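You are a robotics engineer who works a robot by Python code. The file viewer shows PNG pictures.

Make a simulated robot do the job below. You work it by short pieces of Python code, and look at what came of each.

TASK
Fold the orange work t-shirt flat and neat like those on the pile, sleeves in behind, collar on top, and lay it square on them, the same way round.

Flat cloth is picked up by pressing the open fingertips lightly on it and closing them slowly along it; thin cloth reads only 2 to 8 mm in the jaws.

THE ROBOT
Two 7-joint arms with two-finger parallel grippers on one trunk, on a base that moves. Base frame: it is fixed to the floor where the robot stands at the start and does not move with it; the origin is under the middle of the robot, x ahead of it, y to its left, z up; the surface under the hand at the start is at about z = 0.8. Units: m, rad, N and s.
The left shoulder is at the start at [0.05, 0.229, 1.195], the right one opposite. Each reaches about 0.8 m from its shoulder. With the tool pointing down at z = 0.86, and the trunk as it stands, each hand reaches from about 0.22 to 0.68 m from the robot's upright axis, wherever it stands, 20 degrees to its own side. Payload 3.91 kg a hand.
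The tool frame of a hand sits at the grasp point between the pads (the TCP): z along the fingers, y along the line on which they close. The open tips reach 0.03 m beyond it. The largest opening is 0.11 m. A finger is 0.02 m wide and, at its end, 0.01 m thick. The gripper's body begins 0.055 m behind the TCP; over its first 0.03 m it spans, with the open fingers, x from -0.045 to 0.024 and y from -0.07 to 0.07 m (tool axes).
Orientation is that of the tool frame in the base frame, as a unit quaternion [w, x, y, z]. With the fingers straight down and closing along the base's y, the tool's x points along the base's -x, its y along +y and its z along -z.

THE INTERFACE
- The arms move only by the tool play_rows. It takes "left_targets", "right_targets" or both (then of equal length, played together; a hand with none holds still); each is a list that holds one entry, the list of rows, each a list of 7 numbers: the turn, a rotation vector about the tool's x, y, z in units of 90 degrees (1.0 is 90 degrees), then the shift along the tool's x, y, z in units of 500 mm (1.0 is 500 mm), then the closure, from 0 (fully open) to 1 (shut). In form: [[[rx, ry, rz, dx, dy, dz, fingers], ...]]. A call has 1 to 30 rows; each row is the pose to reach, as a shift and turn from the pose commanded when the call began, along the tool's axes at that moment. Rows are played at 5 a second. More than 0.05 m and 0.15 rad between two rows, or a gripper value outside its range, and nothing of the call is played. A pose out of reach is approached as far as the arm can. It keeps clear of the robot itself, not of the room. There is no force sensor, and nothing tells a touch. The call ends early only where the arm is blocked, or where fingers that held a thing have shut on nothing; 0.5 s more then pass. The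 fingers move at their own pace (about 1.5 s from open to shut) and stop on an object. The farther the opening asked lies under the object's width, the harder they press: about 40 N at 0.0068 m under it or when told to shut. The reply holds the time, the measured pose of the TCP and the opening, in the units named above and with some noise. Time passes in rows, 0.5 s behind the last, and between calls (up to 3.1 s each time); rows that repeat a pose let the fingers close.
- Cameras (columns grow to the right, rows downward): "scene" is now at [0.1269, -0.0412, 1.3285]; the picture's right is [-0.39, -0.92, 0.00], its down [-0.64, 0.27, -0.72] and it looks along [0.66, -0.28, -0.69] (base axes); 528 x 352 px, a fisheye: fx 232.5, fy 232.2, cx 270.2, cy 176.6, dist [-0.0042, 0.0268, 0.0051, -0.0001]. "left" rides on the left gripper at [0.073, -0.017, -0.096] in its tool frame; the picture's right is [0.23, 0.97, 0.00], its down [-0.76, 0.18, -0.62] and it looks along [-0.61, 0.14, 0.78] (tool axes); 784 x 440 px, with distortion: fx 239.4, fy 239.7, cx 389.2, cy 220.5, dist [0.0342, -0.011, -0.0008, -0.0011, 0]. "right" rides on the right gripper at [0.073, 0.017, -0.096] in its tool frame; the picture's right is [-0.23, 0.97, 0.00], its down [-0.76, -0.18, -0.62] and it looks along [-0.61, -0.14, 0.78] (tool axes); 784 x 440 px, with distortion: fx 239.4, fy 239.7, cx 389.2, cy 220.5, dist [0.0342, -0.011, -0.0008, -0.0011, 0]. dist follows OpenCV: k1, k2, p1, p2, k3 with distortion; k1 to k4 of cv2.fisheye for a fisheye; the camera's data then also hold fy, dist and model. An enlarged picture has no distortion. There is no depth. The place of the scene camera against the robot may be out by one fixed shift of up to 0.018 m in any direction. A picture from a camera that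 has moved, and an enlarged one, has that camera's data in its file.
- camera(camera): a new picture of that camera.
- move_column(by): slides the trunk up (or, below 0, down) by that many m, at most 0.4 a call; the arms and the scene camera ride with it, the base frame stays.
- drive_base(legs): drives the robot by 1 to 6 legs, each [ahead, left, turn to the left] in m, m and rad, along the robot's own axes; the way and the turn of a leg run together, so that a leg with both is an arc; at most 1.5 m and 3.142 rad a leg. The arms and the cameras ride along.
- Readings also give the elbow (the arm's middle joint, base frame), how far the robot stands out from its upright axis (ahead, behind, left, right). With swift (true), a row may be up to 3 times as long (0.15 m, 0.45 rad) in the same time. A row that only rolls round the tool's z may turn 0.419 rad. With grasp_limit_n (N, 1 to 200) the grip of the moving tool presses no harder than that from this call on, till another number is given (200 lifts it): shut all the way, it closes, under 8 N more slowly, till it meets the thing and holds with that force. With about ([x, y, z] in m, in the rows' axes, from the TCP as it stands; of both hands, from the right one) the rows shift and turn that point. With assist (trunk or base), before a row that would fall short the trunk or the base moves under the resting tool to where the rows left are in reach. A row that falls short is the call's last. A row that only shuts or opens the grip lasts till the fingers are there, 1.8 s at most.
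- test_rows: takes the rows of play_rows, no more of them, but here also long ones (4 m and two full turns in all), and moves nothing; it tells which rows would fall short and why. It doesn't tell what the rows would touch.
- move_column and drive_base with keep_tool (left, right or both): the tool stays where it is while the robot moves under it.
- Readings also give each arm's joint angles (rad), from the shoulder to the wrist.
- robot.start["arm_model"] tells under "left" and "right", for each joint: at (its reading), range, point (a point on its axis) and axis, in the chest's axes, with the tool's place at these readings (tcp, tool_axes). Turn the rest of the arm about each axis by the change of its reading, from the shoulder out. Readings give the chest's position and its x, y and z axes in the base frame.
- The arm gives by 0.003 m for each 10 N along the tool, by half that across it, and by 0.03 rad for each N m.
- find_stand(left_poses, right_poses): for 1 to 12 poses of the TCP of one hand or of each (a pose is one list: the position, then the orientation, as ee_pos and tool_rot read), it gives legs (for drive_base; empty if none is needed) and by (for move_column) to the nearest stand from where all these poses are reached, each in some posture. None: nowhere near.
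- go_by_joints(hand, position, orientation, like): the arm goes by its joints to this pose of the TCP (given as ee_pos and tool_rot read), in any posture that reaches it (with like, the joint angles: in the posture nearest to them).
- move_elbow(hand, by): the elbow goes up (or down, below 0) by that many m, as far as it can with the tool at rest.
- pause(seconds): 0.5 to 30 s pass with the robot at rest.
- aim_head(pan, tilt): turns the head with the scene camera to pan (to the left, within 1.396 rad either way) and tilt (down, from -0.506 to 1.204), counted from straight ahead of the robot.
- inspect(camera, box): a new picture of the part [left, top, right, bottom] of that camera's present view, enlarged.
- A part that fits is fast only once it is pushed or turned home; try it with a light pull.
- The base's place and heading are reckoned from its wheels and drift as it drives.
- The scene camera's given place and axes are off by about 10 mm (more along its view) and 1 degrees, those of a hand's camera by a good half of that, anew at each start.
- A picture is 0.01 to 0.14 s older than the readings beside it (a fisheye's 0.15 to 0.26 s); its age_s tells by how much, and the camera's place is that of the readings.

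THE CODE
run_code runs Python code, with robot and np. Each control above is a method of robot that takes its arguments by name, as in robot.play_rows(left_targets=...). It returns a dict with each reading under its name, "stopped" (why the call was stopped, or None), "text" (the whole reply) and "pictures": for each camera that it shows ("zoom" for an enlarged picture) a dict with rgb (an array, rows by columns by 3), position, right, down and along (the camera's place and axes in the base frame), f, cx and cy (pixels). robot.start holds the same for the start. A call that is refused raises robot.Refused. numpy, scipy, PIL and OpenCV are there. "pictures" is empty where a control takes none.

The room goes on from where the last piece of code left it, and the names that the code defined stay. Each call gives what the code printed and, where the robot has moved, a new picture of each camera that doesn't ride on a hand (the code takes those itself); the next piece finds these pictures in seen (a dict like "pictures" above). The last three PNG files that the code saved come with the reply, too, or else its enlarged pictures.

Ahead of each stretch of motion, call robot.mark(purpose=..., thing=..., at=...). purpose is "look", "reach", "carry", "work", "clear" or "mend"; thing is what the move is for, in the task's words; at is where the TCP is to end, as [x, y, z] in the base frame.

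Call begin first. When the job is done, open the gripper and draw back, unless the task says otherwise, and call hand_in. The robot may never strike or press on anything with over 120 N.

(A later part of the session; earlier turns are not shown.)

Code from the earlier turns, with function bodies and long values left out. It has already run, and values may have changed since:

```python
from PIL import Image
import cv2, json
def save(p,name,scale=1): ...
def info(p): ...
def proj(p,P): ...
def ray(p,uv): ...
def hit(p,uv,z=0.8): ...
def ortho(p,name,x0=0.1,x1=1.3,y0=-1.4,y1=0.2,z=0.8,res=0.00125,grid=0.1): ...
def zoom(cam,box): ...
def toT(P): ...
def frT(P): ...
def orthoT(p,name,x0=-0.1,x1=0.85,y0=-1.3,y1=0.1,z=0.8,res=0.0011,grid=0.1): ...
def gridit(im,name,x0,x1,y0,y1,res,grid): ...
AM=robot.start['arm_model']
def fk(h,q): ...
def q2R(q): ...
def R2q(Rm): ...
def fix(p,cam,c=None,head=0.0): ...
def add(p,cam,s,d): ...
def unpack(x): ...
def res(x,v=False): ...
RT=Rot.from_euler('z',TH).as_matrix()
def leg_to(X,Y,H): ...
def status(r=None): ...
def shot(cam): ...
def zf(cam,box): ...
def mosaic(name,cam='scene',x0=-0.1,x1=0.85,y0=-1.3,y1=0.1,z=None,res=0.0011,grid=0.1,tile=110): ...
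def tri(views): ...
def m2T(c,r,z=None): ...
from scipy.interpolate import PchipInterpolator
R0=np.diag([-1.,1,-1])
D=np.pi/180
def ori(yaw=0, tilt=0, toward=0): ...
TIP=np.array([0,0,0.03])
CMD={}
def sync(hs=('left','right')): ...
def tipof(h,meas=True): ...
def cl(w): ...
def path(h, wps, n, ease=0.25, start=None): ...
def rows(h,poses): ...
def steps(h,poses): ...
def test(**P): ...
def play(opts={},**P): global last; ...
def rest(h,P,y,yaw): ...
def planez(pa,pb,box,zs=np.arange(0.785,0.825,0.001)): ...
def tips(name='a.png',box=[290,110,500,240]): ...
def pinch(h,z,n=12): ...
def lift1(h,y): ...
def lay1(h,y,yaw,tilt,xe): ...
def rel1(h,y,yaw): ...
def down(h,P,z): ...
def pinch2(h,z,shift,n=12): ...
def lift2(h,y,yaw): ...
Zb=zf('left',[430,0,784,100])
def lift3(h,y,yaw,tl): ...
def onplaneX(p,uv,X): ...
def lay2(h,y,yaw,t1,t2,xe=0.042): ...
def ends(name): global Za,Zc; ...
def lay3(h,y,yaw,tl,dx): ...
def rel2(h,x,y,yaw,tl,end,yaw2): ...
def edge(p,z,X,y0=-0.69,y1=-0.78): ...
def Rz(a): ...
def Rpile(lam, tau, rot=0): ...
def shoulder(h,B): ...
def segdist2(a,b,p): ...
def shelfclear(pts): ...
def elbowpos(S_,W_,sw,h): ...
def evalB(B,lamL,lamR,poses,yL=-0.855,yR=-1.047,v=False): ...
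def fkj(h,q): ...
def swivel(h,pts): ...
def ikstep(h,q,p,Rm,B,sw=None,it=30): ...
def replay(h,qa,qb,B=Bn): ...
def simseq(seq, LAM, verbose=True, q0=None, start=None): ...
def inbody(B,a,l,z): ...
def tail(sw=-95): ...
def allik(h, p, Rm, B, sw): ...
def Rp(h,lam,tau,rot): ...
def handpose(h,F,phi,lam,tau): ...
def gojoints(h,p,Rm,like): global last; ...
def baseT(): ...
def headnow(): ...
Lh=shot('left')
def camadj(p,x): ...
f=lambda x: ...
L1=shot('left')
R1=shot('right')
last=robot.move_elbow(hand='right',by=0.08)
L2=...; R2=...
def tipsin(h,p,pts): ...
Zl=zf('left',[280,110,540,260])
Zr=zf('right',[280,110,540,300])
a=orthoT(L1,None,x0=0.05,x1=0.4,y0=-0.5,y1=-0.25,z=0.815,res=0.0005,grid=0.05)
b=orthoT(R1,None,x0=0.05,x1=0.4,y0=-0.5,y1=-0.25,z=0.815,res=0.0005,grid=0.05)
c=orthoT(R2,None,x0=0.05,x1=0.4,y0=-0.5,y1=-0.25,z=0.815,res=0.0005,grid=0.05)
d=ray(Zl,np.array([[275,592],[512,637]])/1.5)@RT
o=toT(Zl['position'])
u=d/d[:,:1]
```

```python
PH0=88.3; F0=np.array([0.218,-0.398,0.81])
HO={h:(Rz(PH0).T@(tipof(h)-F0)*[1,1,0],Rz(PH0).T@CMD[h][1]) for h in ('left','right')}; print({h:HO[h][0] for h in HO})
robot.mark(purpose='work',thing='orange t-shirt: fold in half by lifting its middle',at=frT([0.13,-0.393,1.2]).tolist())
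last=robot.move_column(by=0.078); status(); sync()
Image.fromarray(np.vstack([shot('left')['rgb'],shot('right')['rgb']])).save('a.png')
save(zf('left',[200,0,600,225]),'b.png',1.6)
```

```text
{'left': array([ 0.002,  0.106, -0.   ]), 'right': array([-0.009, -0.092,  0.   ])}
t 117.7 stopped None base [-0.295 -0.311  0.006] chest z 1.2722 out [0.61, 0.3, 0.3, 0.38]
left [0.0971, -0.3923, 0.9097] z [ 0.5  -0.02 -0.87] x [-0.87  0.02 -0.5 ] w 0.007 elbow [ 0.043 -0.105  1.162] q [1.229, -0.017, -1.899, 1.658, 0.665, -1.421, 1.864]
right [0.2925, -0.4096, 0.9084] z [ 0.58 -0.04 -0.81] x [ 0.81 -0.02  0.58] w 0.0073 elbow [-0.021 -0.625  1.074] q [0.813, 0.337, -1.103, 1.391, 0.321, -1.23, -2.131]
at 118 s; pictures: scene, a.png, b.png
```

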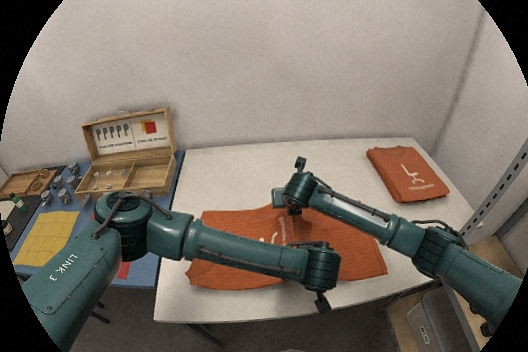

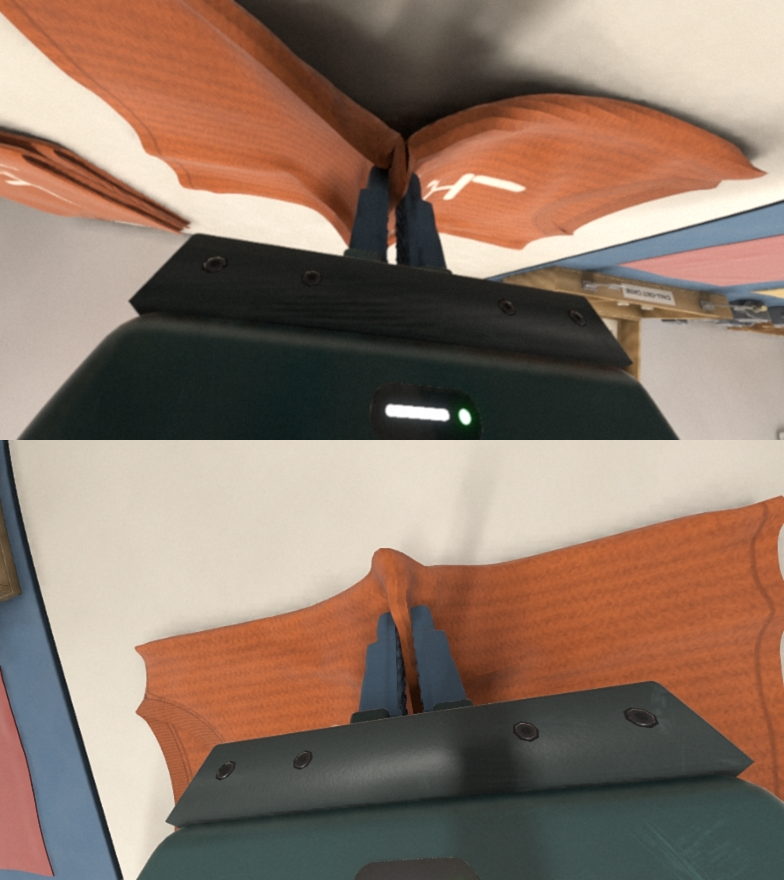

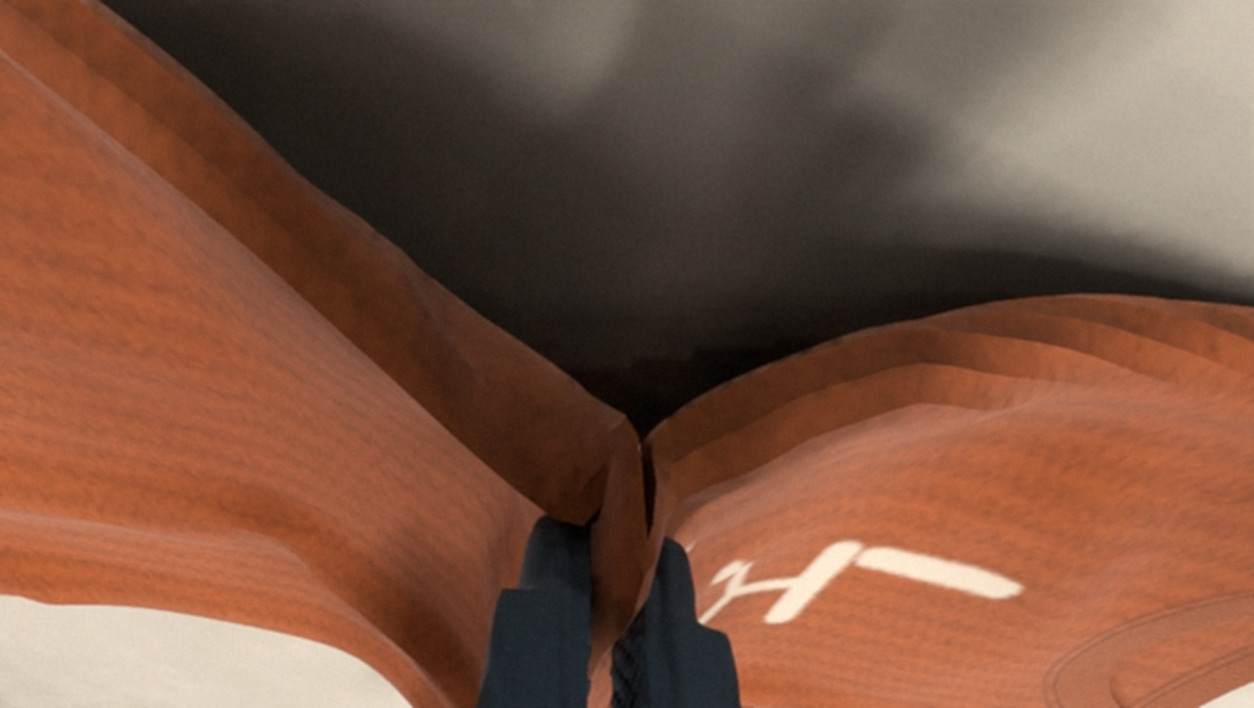

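```python
def held(h,F,phi,tau,dl=0):
    Ry=ori(0,tau,0)@np.linalg.inv(R0); Rl=ori(0,dl,-90)@np.linalg.inv(R0)
    Rm=Rz(phi)@Ry@Rl@HO[h][1]; tip=np.array(F,float)+Rz(phi)@HO[h][0]; return tip-Rm@TIP,Rm
def prof(n,ease=0.25):
    u=np.linspace(0,1,401); v=0.15+0.85*np.clip(np.minimum(u,1-u)/ease,0,1); s=np.r_[0,np.cumsum((v[1:]+v[:-1])/2)]; s/=s[-1]
    return np.clip(np.interp(np.arange(1,n+1)/n,u,s),0,1)
def hpath(keys,n,ease=0.25):
    # keys: (fraction, X,Y,z,phi,tau[,more lean left, more lean right])
    K=np.array([list(k)+[0]*(8-len(k)) for k in keys],float); V=PchipInterpolator(K[:,0],K[:,1:])(prof(n,ease))
    return {h:[held(h,v[:3],v[3],v[4],v[5 if h=='left' else 6])+(1.0,) for v in V] for h in ('left','right')}
def Bnow(): x,y,hd=baseT(); return [x,y,hd/D,last['chest position'][2]]
def predict(P,B=None,every=4,q0=None):
    B=B or Bnow(); out={}
    for h in P:
        q=np.array(last[h+'_joint angles'] if q0 is None else q0[h]); lo,hi=np.array(AM[h]['range']).T
        for i,(p,Rm,g) in enumerate(P[h]):
            q,e,pts,sw=ikstep(h,q,p,Rm,B)
            if i%every==every-1 or i==len(P[h])-1: print(h[0],i,np.round(q,2),'err %.3f lim %.2f sw %d'%(e,np.minimum(q-lo,hi-q).min(),sw),'E',pts[3],'reach %.3f'%np.linalg.norm(pts[5]-pts[1]),('clear %.3f'%shelfclear([pts[1],pts[3],pts[5],p])) if h=='right' else '')
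        out[h]=q
    return out
zc=np.mean([tipof(h)[2] for h in HO]); print(zc,[np.round(held(h,[0.218,-0.398,zc],88.3,0)[0]-CMD[h][0],4) for h in HO])
P=hpath([(0,0.218,-0.398,zc,88.3,0),(0.38,0.228,-0.398,1.13,88.3,0),(0.52,0.24,-0.405,1.195,78,6),(1,0.25,-0.44,1.22,17.6,42)],30,ease=0.12)
test(**P); predict(P);
```

```text
0.883888981347436 [array([-0.,  0.,  0.]), array([ 0.   ,  0.001, -0.   ])]
left max step (np.float64(0.026), 0.111)
right max step (np.float64(0.026), 0.111)
every row is in reach
l 3 [ 1.34  0.01 -1.79  1.78  0.79 -1.53  1.84] err 0.000 lim 0.41 sw -2 E [ 0.054 -0.098  1.197] reach 0.416 
l 7 [ 1.49  0.02 -1.61  1.85  0.97 -1.67  1.78] err 0.000 lim 0.34 sw -2 E [ 0.063 -0.094  1.247] reach 0.399 
l 11 [ 1.62  0.02 -1.45  1.82  1.13 -1.77  1.7 ] err 0.000 lim 0.24 sw -2 E [ 0.063 -0.095  1.291] reach 0.405 
l 15 [ 1.74  0.06 -1.36  1.78  1.24 -1.8   1.37] err 0.000 lim 0.21 sw 0 E [ 0.059 -0.082  1.33 ] reach 0.416 
l 19 [ 1.78  0.13 -1.38  1.81  1.24 -1.75  1.04] err 0.000 lim 0.26 sw 1 E [ 0.055 -0.06   1.341] reach 0.408 
l 23 [ 1.8   0.24 -1.42  1.88  1.16 -1.62  0.65] err 0.000 lim 0.38 sw 3 E [ 0.05  -0.026  1.346] reach 0.392 
l 27 [ 1.78  0.38 -1.48  1.94  1.03 -1.38  0.25] err 0.000 lim 0.57 sw 3 E [0.041 0.017 1.336] reach 0.377 
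l 29 [ 1.77  0.41 -1.49  1.95  1.   -1.3   0.16] err 0.000 lim 0.56 sw 3 E [0.038 0.026 1.332] reach 0.376 
r 3 [ 0.89  0.37 -1.06  1.52  0.39 -1.39 -2.16] err 0.000 lim 0.62 sw -34 E [-0.007 -0.633  1.094] reach 0.470 clear 0.347
r 7 [ 1.04  0.36 -0.98  1.6   0.51 -1.59 -2.21] err 0.000 lim 0.42 sw -35 E [ 0.018 -0.632  1.133] reach 0.453 clear 0.348
r 11 [ 1.2   0.32 -0.91  1.58  0.61 -1.73 -2.26] err 0.000 lim 0.28 sw -36 E [ 0.04  -0.621  1.174] reach 0.459 clear 0.359
r 15 [ 1.29  0.31 -0.81  1.52  0.62 -1.83 -2.13] err 0.000 lim 0.17 sw -39 E [ 0.048 -0.619  1.202] reach 0.469 clear 0.361
r 19 [ 1.26  0.34 -0.73  1.59  0.56 -1.89 -1.88] err 0.000 lim 0.12 sw -42 E [ 0.043 -0.63   1.194] reach 0.455 clear 0.350
r 23 [ 1.19  0.38 -0.67  1.73  0.42 -1.97 -1.57] err 0.000 lim 0.04 sw -44 E [ 0.034 -0.641  1.177] reach 0.426 clear 0.339
r 27 [ 1.25  0.52 -0.87  1.88  0.42 -2.01 -1.04] err 0.009 lim 0.00 sw -32 E [ 0.024 -0.678  1.197] reach 0.392 clear 0.302
r 29 [ 1.36  0.59 -1.04  1.91  0.52 -2.01 -0.82] err 0.004 lim 0.00 sw -22 E [ 0.021 -0.696  1.227] reach 0.386 clear 0.284
at 118 s; pictures: scene
```

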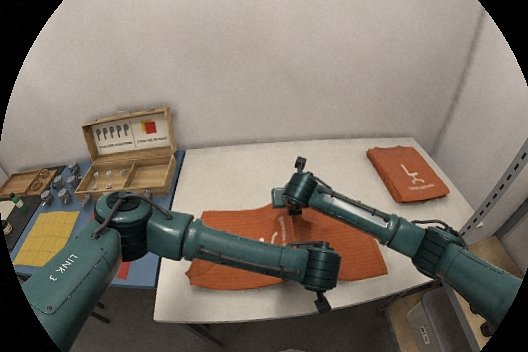

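```python
P=hpath([(0,0.218,-0.398,zc,88.3,0),(0.40,0.232,-0.398,1.155,88.3,0),(0.53,0.26,-0.405,1.20,77,8),(1,0.365,-0.455,1.215,17.6,52)],30,ease=0.12)
for h in P: print(steps(h,P[h]))
t=robot.test_rows(left_targets=[rows('left',P['left'])],right_targets=[rows('right',P['right'])]); print(t['text'])
if 'every row' in t['text']:
    play(**P); status()
    Image.fromarray(np.vstack([shot('left')['rgb'],shot('right')['rgb']])).save('a.png')
    save(zf('scene',[170,20,420,270]),'b.png',2)
```

```text
(np.float64(0.03), 0.115)
(np.float64(0.03), 0.115)
every row is in reach
left tip [0.3355, -0.3539, 1.2155] err [0.0004, -0.001, 0.0005] w 0.0068 elbow [ 0.05  -0.014  1.331] q [1.77, 0.281, -1.635, 1.56, 0.848, -1.044, 0.007]
right tip [0.3833, -0.5449, 1.2165] err [-0.001, 0.001, 0.0015] w 0.007 elbow [ 0.03  -0.632  1.158] q [1.122, 0.346, -0.675, 1.541, 0.051, -1.66, -1.136]
t 124.3 stopped None base [-0.295 -0.311  0.006] chest z 1.272 out [0.69, 0.3, 0.35, 0.39]
left [0.3114, -0.3457, 1.2314] z [ 0.8  -0.27 -0.53] x [ 0.12  0.94 -0.31] w 0.0068 elbow [ 0.05  -0.014  1.331] q [1.77, 0.281, -1.635, 1.56, 0.848, -1.044, 0.007]
right [0.36, -0.5339, 1.2318] z [ 0.78 -0.37 -0.51] x [-0.19 -0.91  0.36] w 0.007 elbow [ 0.03  -0.632  1.158] q [1.122, 0.346, -0.675, 1.541, 0.051, -1.66, -1.136]
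at 125 s; pictures: scene, a.png, b.png
```

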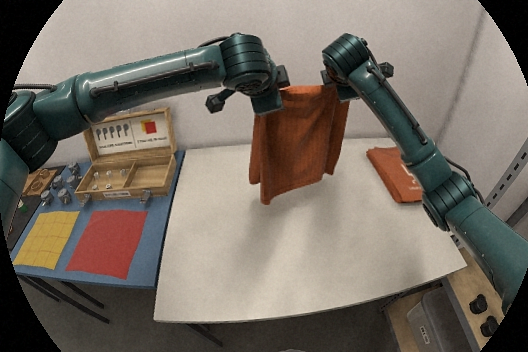

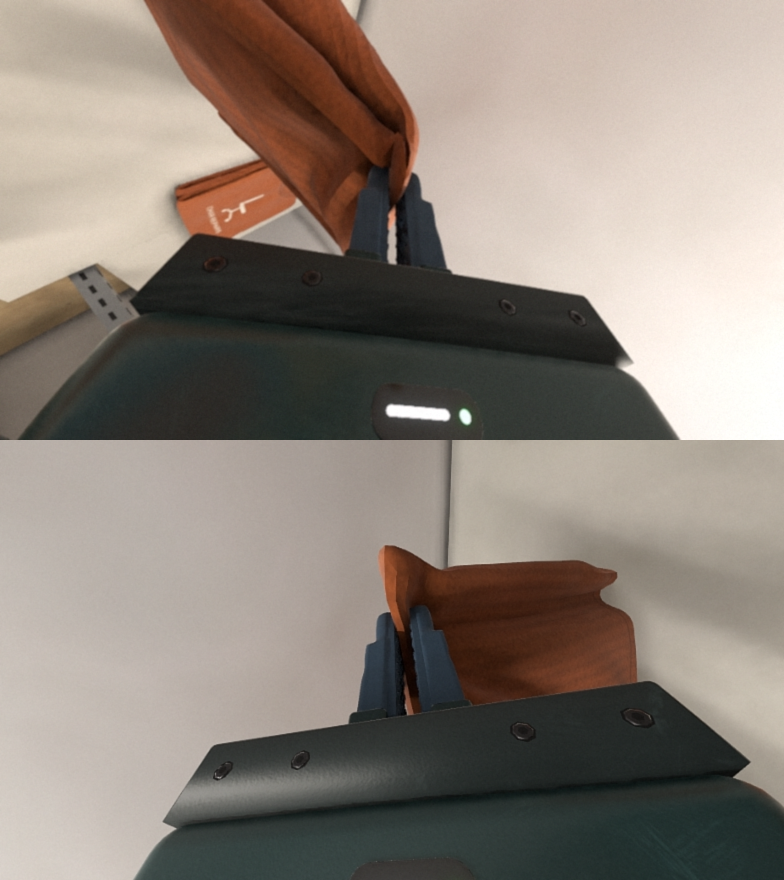

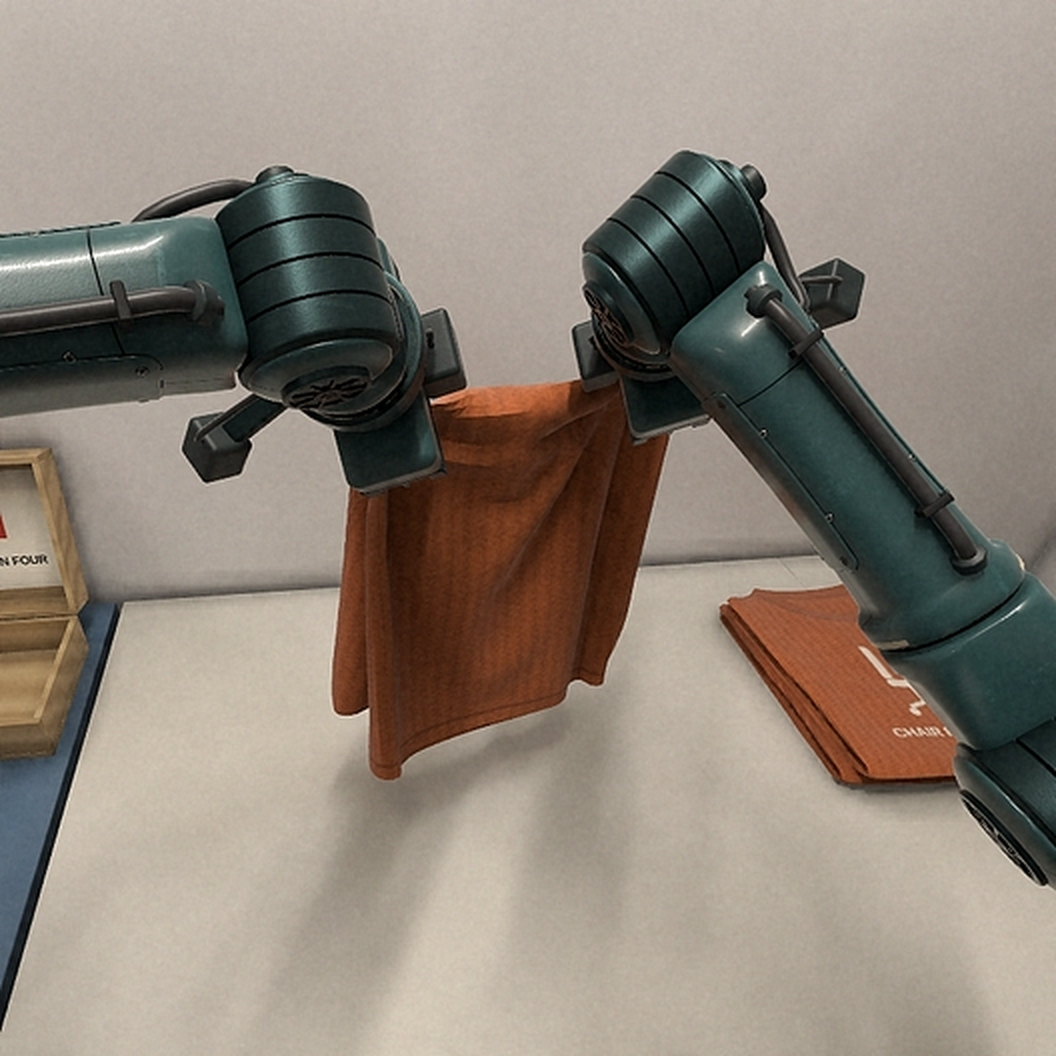

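```python
Zs=zf('scene',[238,75,358,215]); save(Zs,'a.png',2.2)
Zl=zf('left',[120,0,480,240]); save(Zl,'b.png',1.8)
Zr=zf('right',[360,80,680,270]); save(Zr,'c.png',1.6)
```

```text
at 126 s; pictures: a.png, b.png, c.png
```

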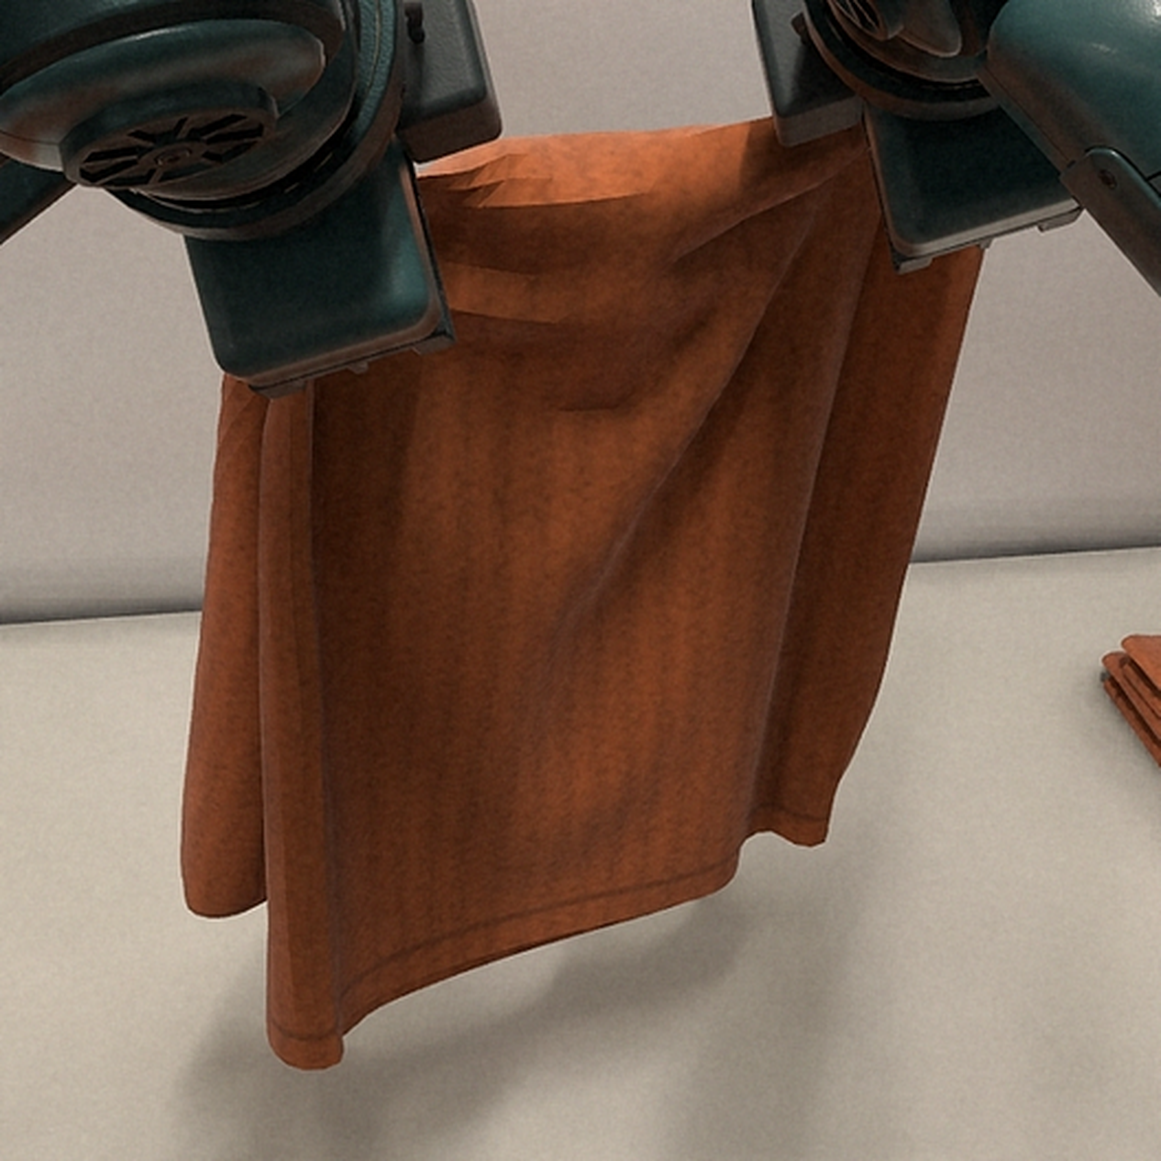

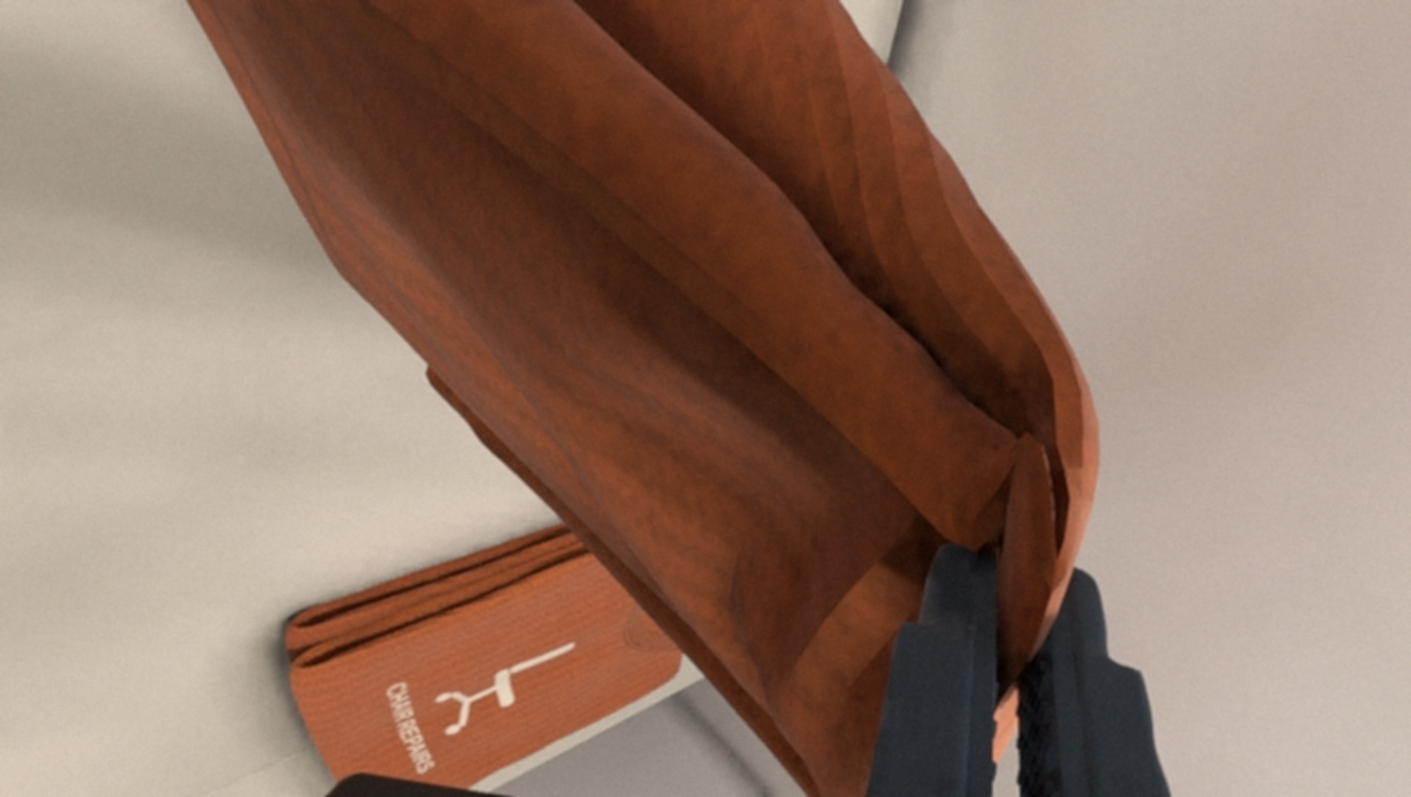

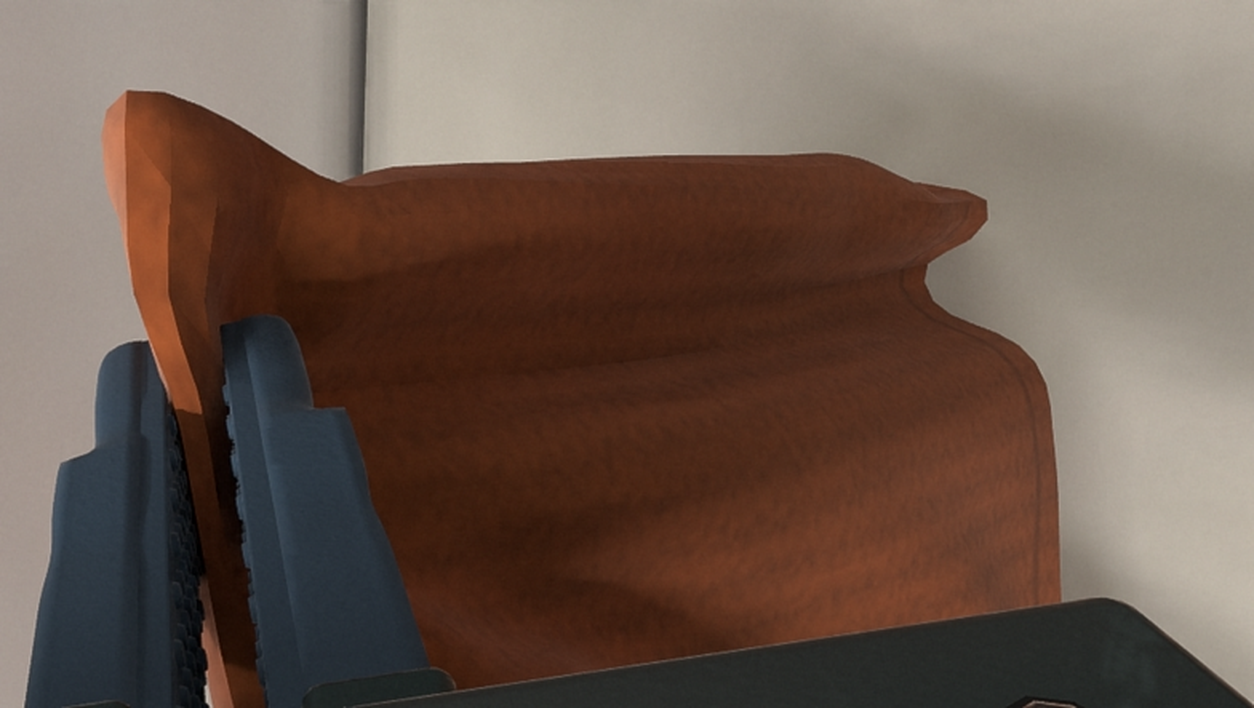

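```python
CUR=[0.365,-0.455,1.215,17.6,52]
HO['left']=(HO['left'][0]+[0,0.005,0],HO['left'][1]); HO['right']=(HO['right'][0]+[0,-0.005,0],HO['right'][1])
P={h:path(h,[(1,(lambda a:a[0]+a[1]@TIP)(held(h,CUR[:3],CUR[3],CUR[4])),None,None)],3) for h in HO}
play(**P)
save(zf('scene',[238,75,358,215]),'a.png',2.2)
robot.mark(purpose='carry',thing='folded orange t-shirt to the pile',at=frT([0.32,-0.86,0.89]).tolist())
last=robot.move_elbow(hand='right',by=-0.08); status(); print(swivel('right',fkj('right',last['right_joint angles'])[2]))
```

```text
left tip [0.3337, -0.3492, 1.2156] err [0.0002, -0.001, 0.0006] w 0.0068 elbow [ 0.049 -0.008  1.33 ] q [1.77, 0.297, -1.634, 1.578, 0.846, -1.044, 0.007]
right tip [0.3849, -0.5501, 1.2165] err [-0.001, 0.0005, 0.0015] w 0.007 elbow [ 0.029 -0.633  1.159] q [1.124, 0.351, -0.672, 1.532, 0.051, -1.655, -1.14]
t 129.0 stopped None base [-0.295 -0.312  0.006] chest z 1.2732 out [0.69, 0.3, 0.36, 0.3]
left [0.3098, -0.3413, 1.2314] z [ 0.8  -0.27 -0.53] x [ 0.12  0.94 -0.31] w 0.0068 elbow [ 0.05  -0.009  1.331] q [1.766, 0.297, -1.635, 1.578, 0.843, -1.044, 0.009]
right [0.3617, -0.5392, 1.2318] z [ 0.78 -0.37 -0.51] x [-0.2  -0.91  0.37] w 0.007 elbow [ 0.02  -0.536  1.11 ] q [0.953, 0.009, -0.227, 1.532, -0.375, -1.587, -1.527]
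-79.05867144505744
at 129 s; pictures: scene, a.png
```

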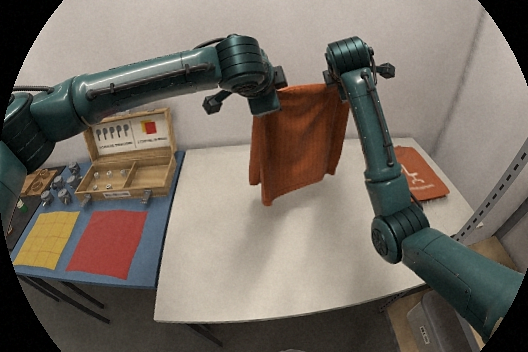

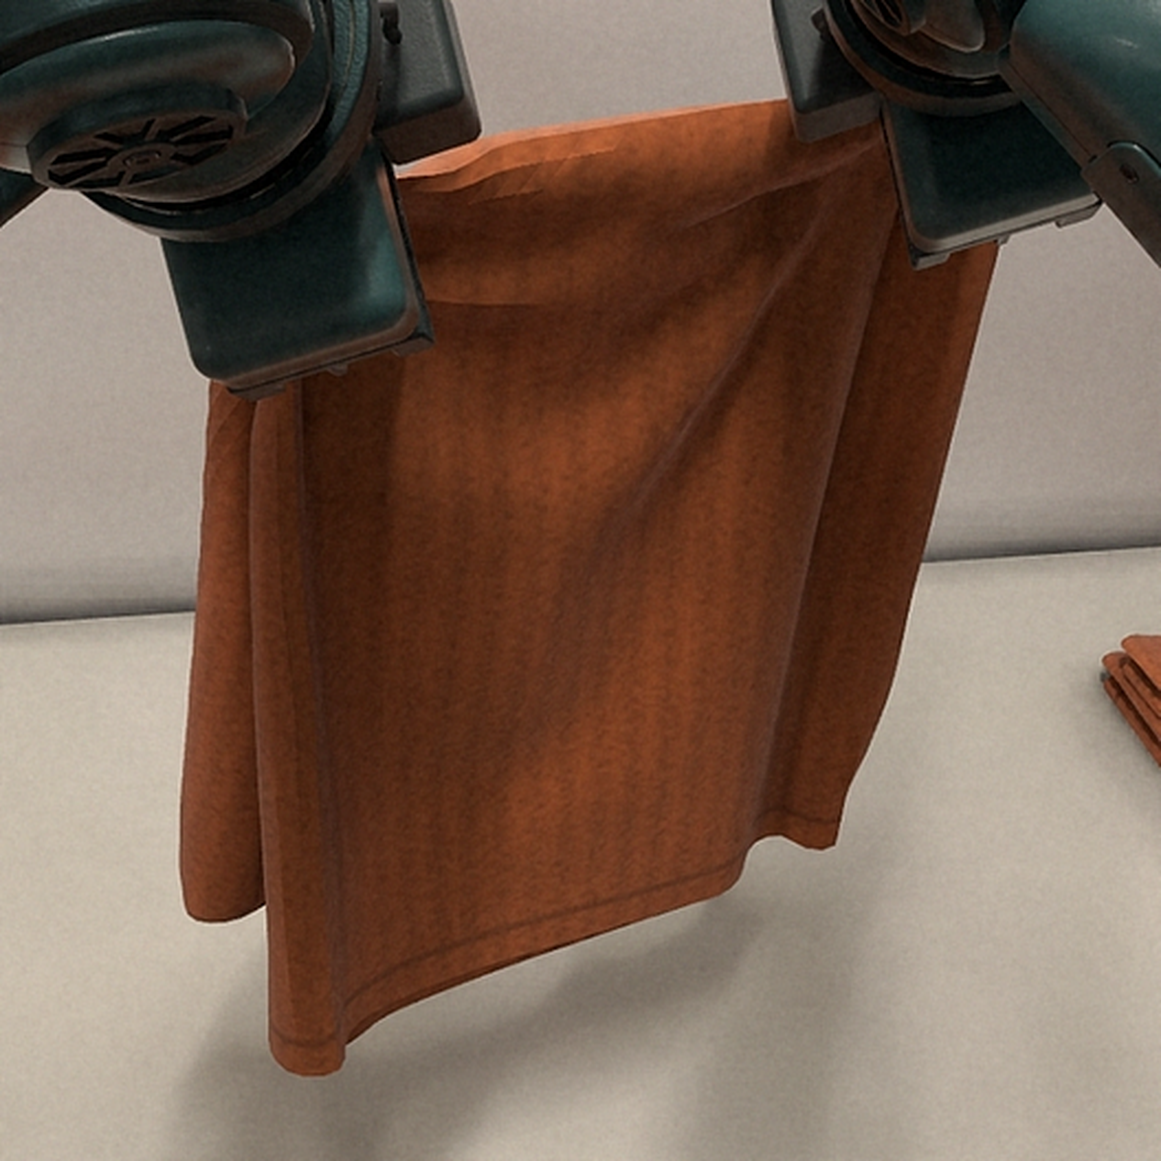

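```python
Image.fromarray(Lh['rgb'][130:370,510:784]).resize((274*5,240*5),Image.LANCZOS).save('a.png')
# side view check: project candidate points (body frame, trunk at 1.195) into both earlier pictures
def draw(p,base,s,crop=None):
    im=p['rgb'] if crop is None else p['rgb'][crop[1]:crop[3],crop[0]:crop[2]]
    im=np.clip(cv2.resize(im,None,fx=s,fy=s,interpolation=cv2.INTER_CUBIC)*1.6,0,255).astype(np.uint8)
    for z,col in ((0.8,(255,0,0)),(0.72,(255,255,0)),(0.64,(0,255,0)),(0.5,(0,200,255)),(0.35,(255,0,255))):
        for x in (0,0.04,0.08,0.12,0.16):
            uv=(proj(p,frT([base[0]+x,base[1]+0.148,z]))-(0 if crop is None else np.array(crop[:2])))*s
            cv2.circle(im,tuple(int(v) for v in uv),4 if x else 7,col,-1)
    return im
Image.fromarray(draw(Lh,(-0.293,-0.313),4,(510,130,784,370))).save('a.png'); Image.fromarray(draw(Zb,(-0.259,-0.313),1.6)).save('b.png')
```

```text
at 129 s; pictures: a.png, b.png
```

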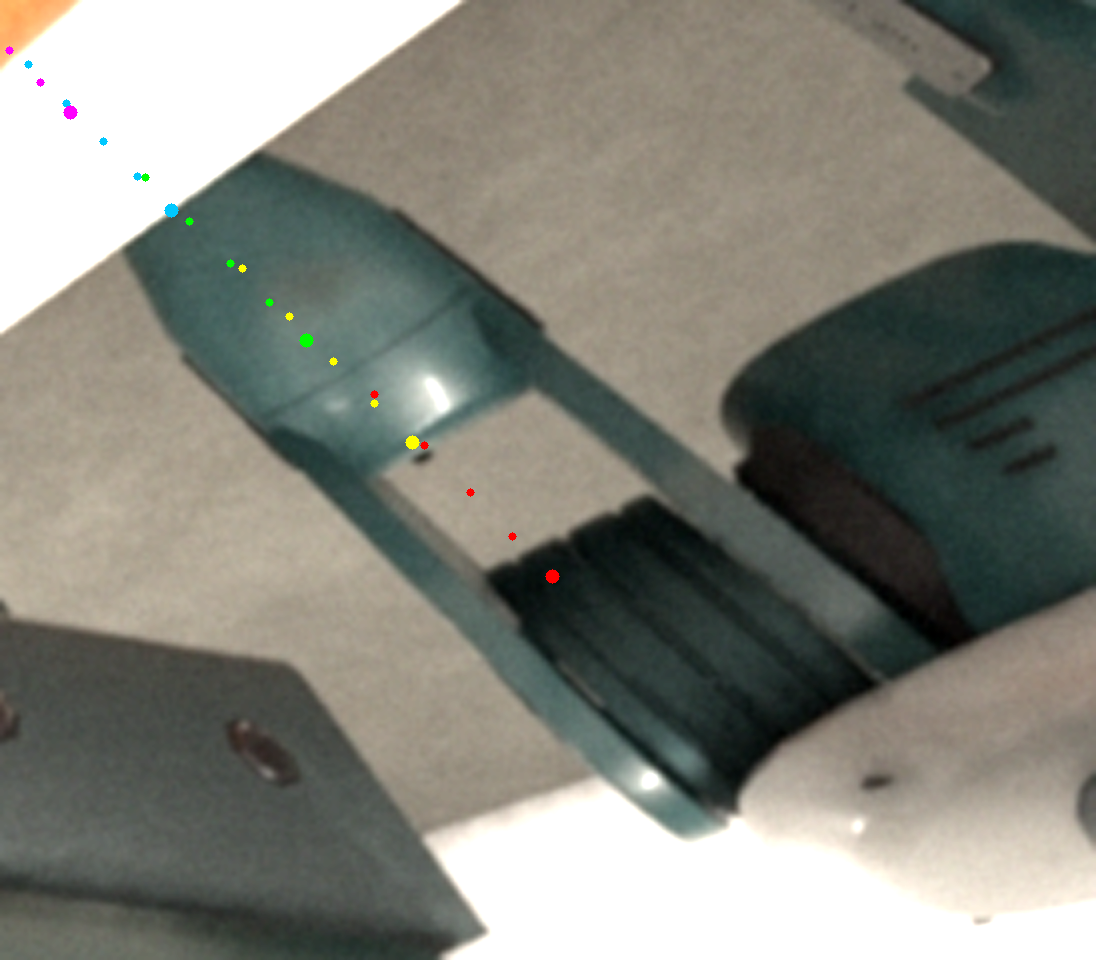

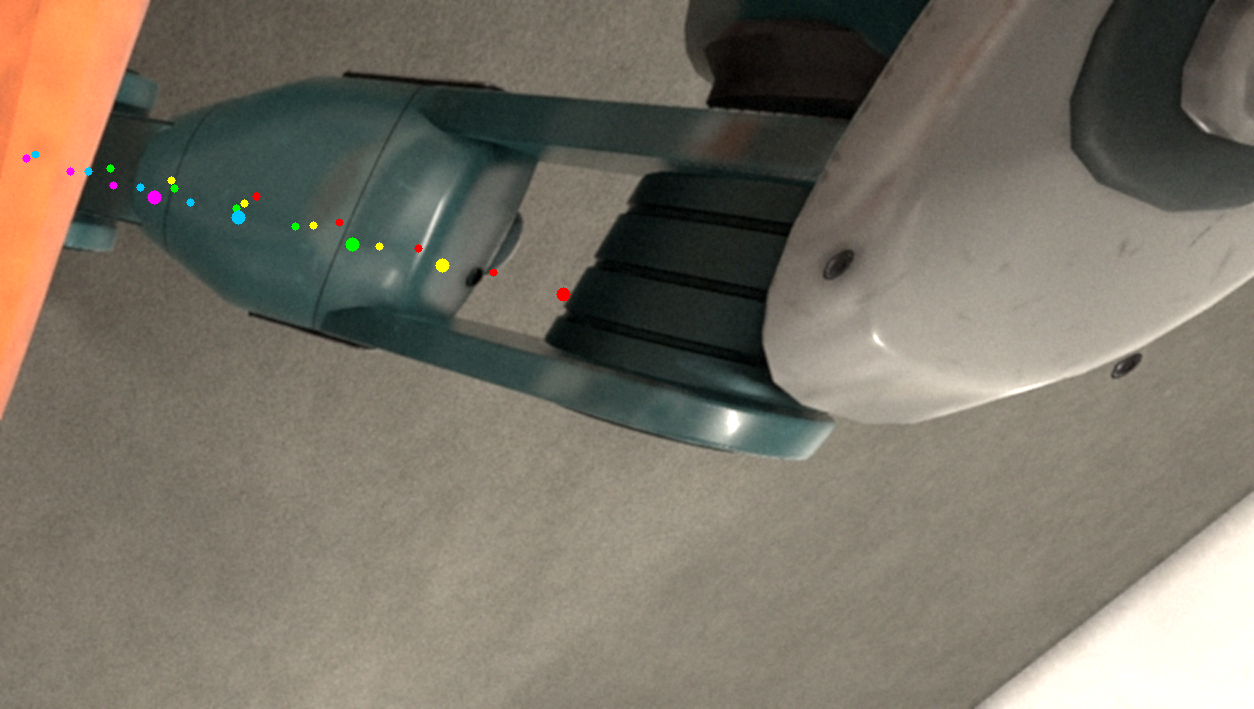

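```python
lg=leg_to(-0.122,-0.555,-16*D); print(lg)
t0=last['clock']; last=robot.drive_base(legs=[lg]); status(); print(last['text'][:200]); sync()
last=robot.aim_head(pan=-0.3,tilt=0.62); sync()
save(shot('scene'),'s.png',2.4)
Image.fromarray(np.vstack([shot('left')['rgb'],shot('right')['rgb']])).save('a.png')
mosaic('b.png',x0=-0.05,x1=0.85,y0=-1.3,y1=0.1,res=0.0012,z=0.805);
```

```text
[0.20569266894406593, -0.21832643996460865, -0.2852209836109072]
t 135.8 stopped stopped in leg 1: the robot was blocked (the scanner: something stands in the base's way); the commanded pose is now the measured one base [-0.194 -0.436 -0.143] chest z 1.2731 out [0.69, 0.3, 0.36, 0.3]
left [0.4007, -0.5556, 1.2312] z [ 0.75 -0.39 -0.53] x [ 0.26  0.92 -0.31] w 0.0068 elbow [ 0.192 -0.188  1.331] q [1.768, 0.297, -1.635, 1.578, 0.848, -1.045, 0.007]
right [0.4229, -0.7589, 1.2316] z [ 0.71 -0.48 -0.51] x [-0.33 -0.87  0.37] w 0.007 elbow [ 0.084 -0.706  1.11 ] q [0.953, 0.01, -0.23, 1.532, -0.375, -1.587, -1.524]
clock: 135.8
left_ee_pos: [0.7255, -0.6879, 1.2312]
left_tool_rot: [0.468, 0.711, 0.511, 0.12]
left_width: 0.0068
left_joint angles: [1.768, 0.297, -1.635, 1.578, 0.848, -1.045, 0.007]
left_elbow: [0.
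at 140 s; pictures: scene, s.png, a.png, b.png
```

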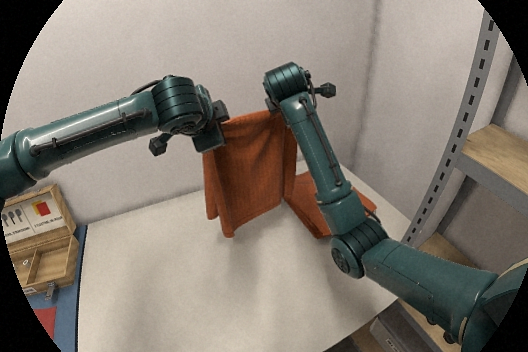

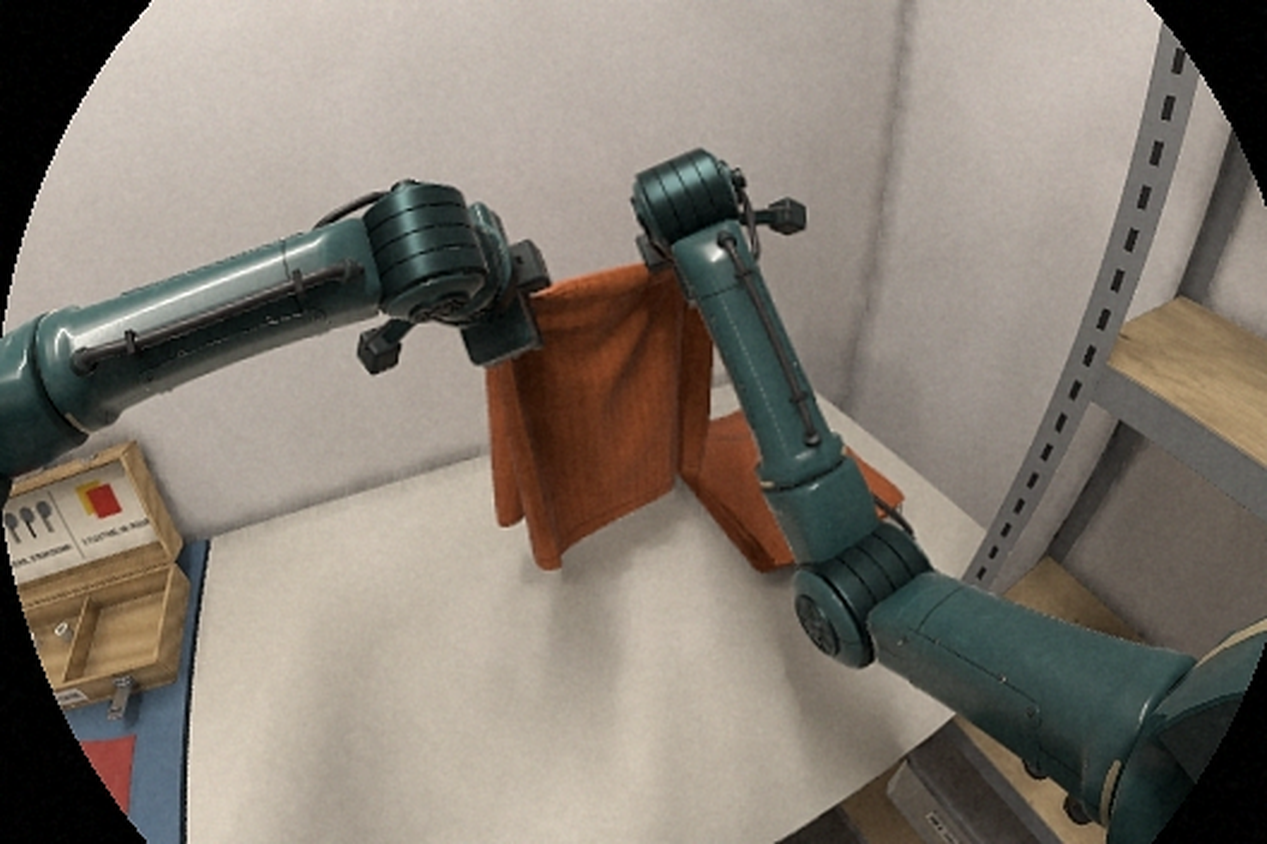

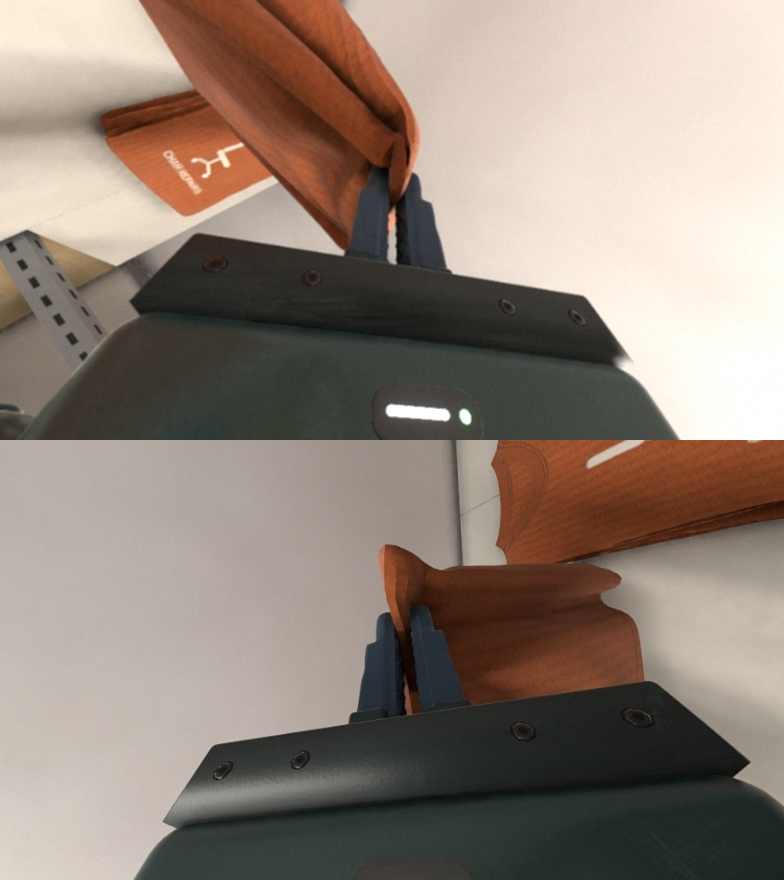

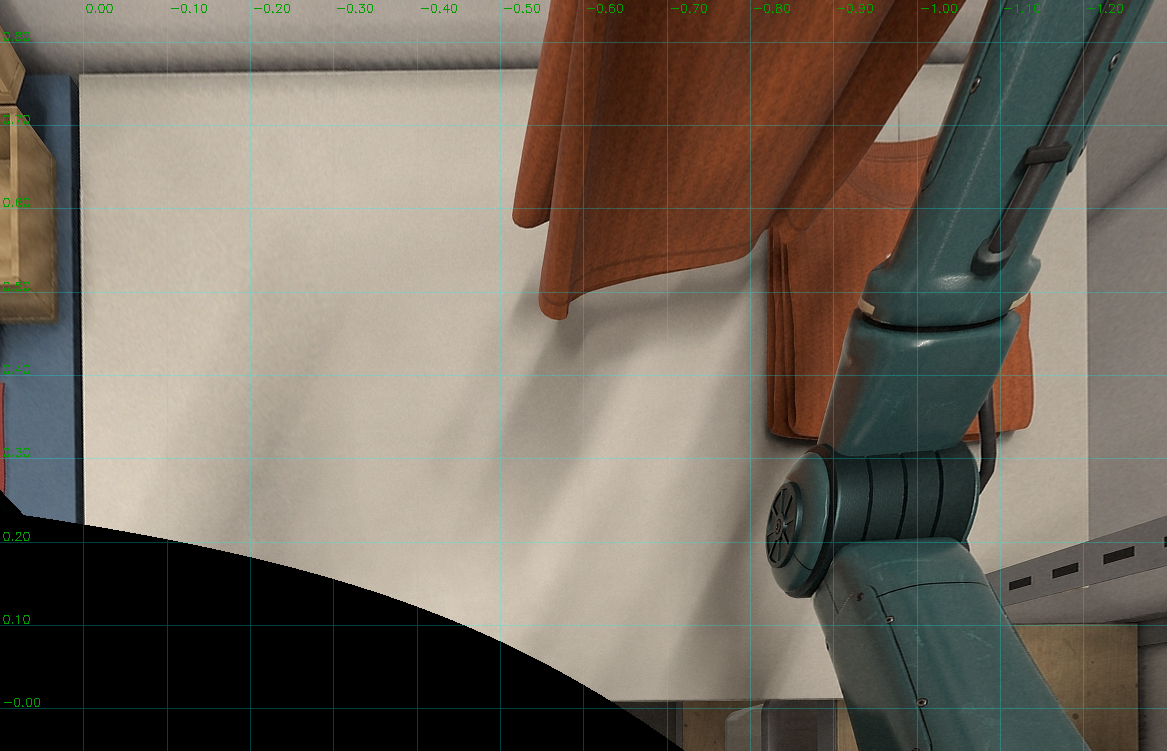

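```python
robot.mark(purpose='carry',thing='folded orange t-shirt to the pile',at=frT([0.32,-0.86,0.89]).tolist())
lg=leg_to(-0.192,-0.63,0.3*D); print(lg)
t0=last['clock']; last=robot.drive_base(legs=[lg,[0.02,0,0]]); status(); sync()
save(shot('scene'),'s.png',2.4)
Image.fromarray(np.vstack([shot('left')['rgb'],shot('right')['rgb']])).save('a.png')
mosaic('b.png',x0=-0.05,x1=0.85,y0=-1.3,y1=0.1,res=0.0012,z=0.805);
```

```text
[0.015048001791004328, -0.1931053787596909, 0.14801939753510857]
t 143.9 stopped None base [-0.172 -0.633  0.003] chest z 1.2732 out [0.69, 0.3, 0.36, 0.3]
left [0.4332, -0.6639, 1.2318] z [ 0.8  -0.27 -0.53] x [ 0.12  0.94 -0.31] w 0.0068 elbow [ 0.174 -0.331  1.331] q [1.768, 0.297, -1.635, 1.576, 0.85, -1.045, 0.005]
right [0.4847, -0.8618, 1.2319] z [ 0.78 -0.37 -0.51] x [-0.2  -0.91  0.37] w 0.007 elbow [ 0.143 -0.859  1.11 ] q [0.953, 0.009, -0.23, 1.532, -0.375, -1.587, -1.524]
at 147 s; pictures: scene, s.png, a.png, b.png
```

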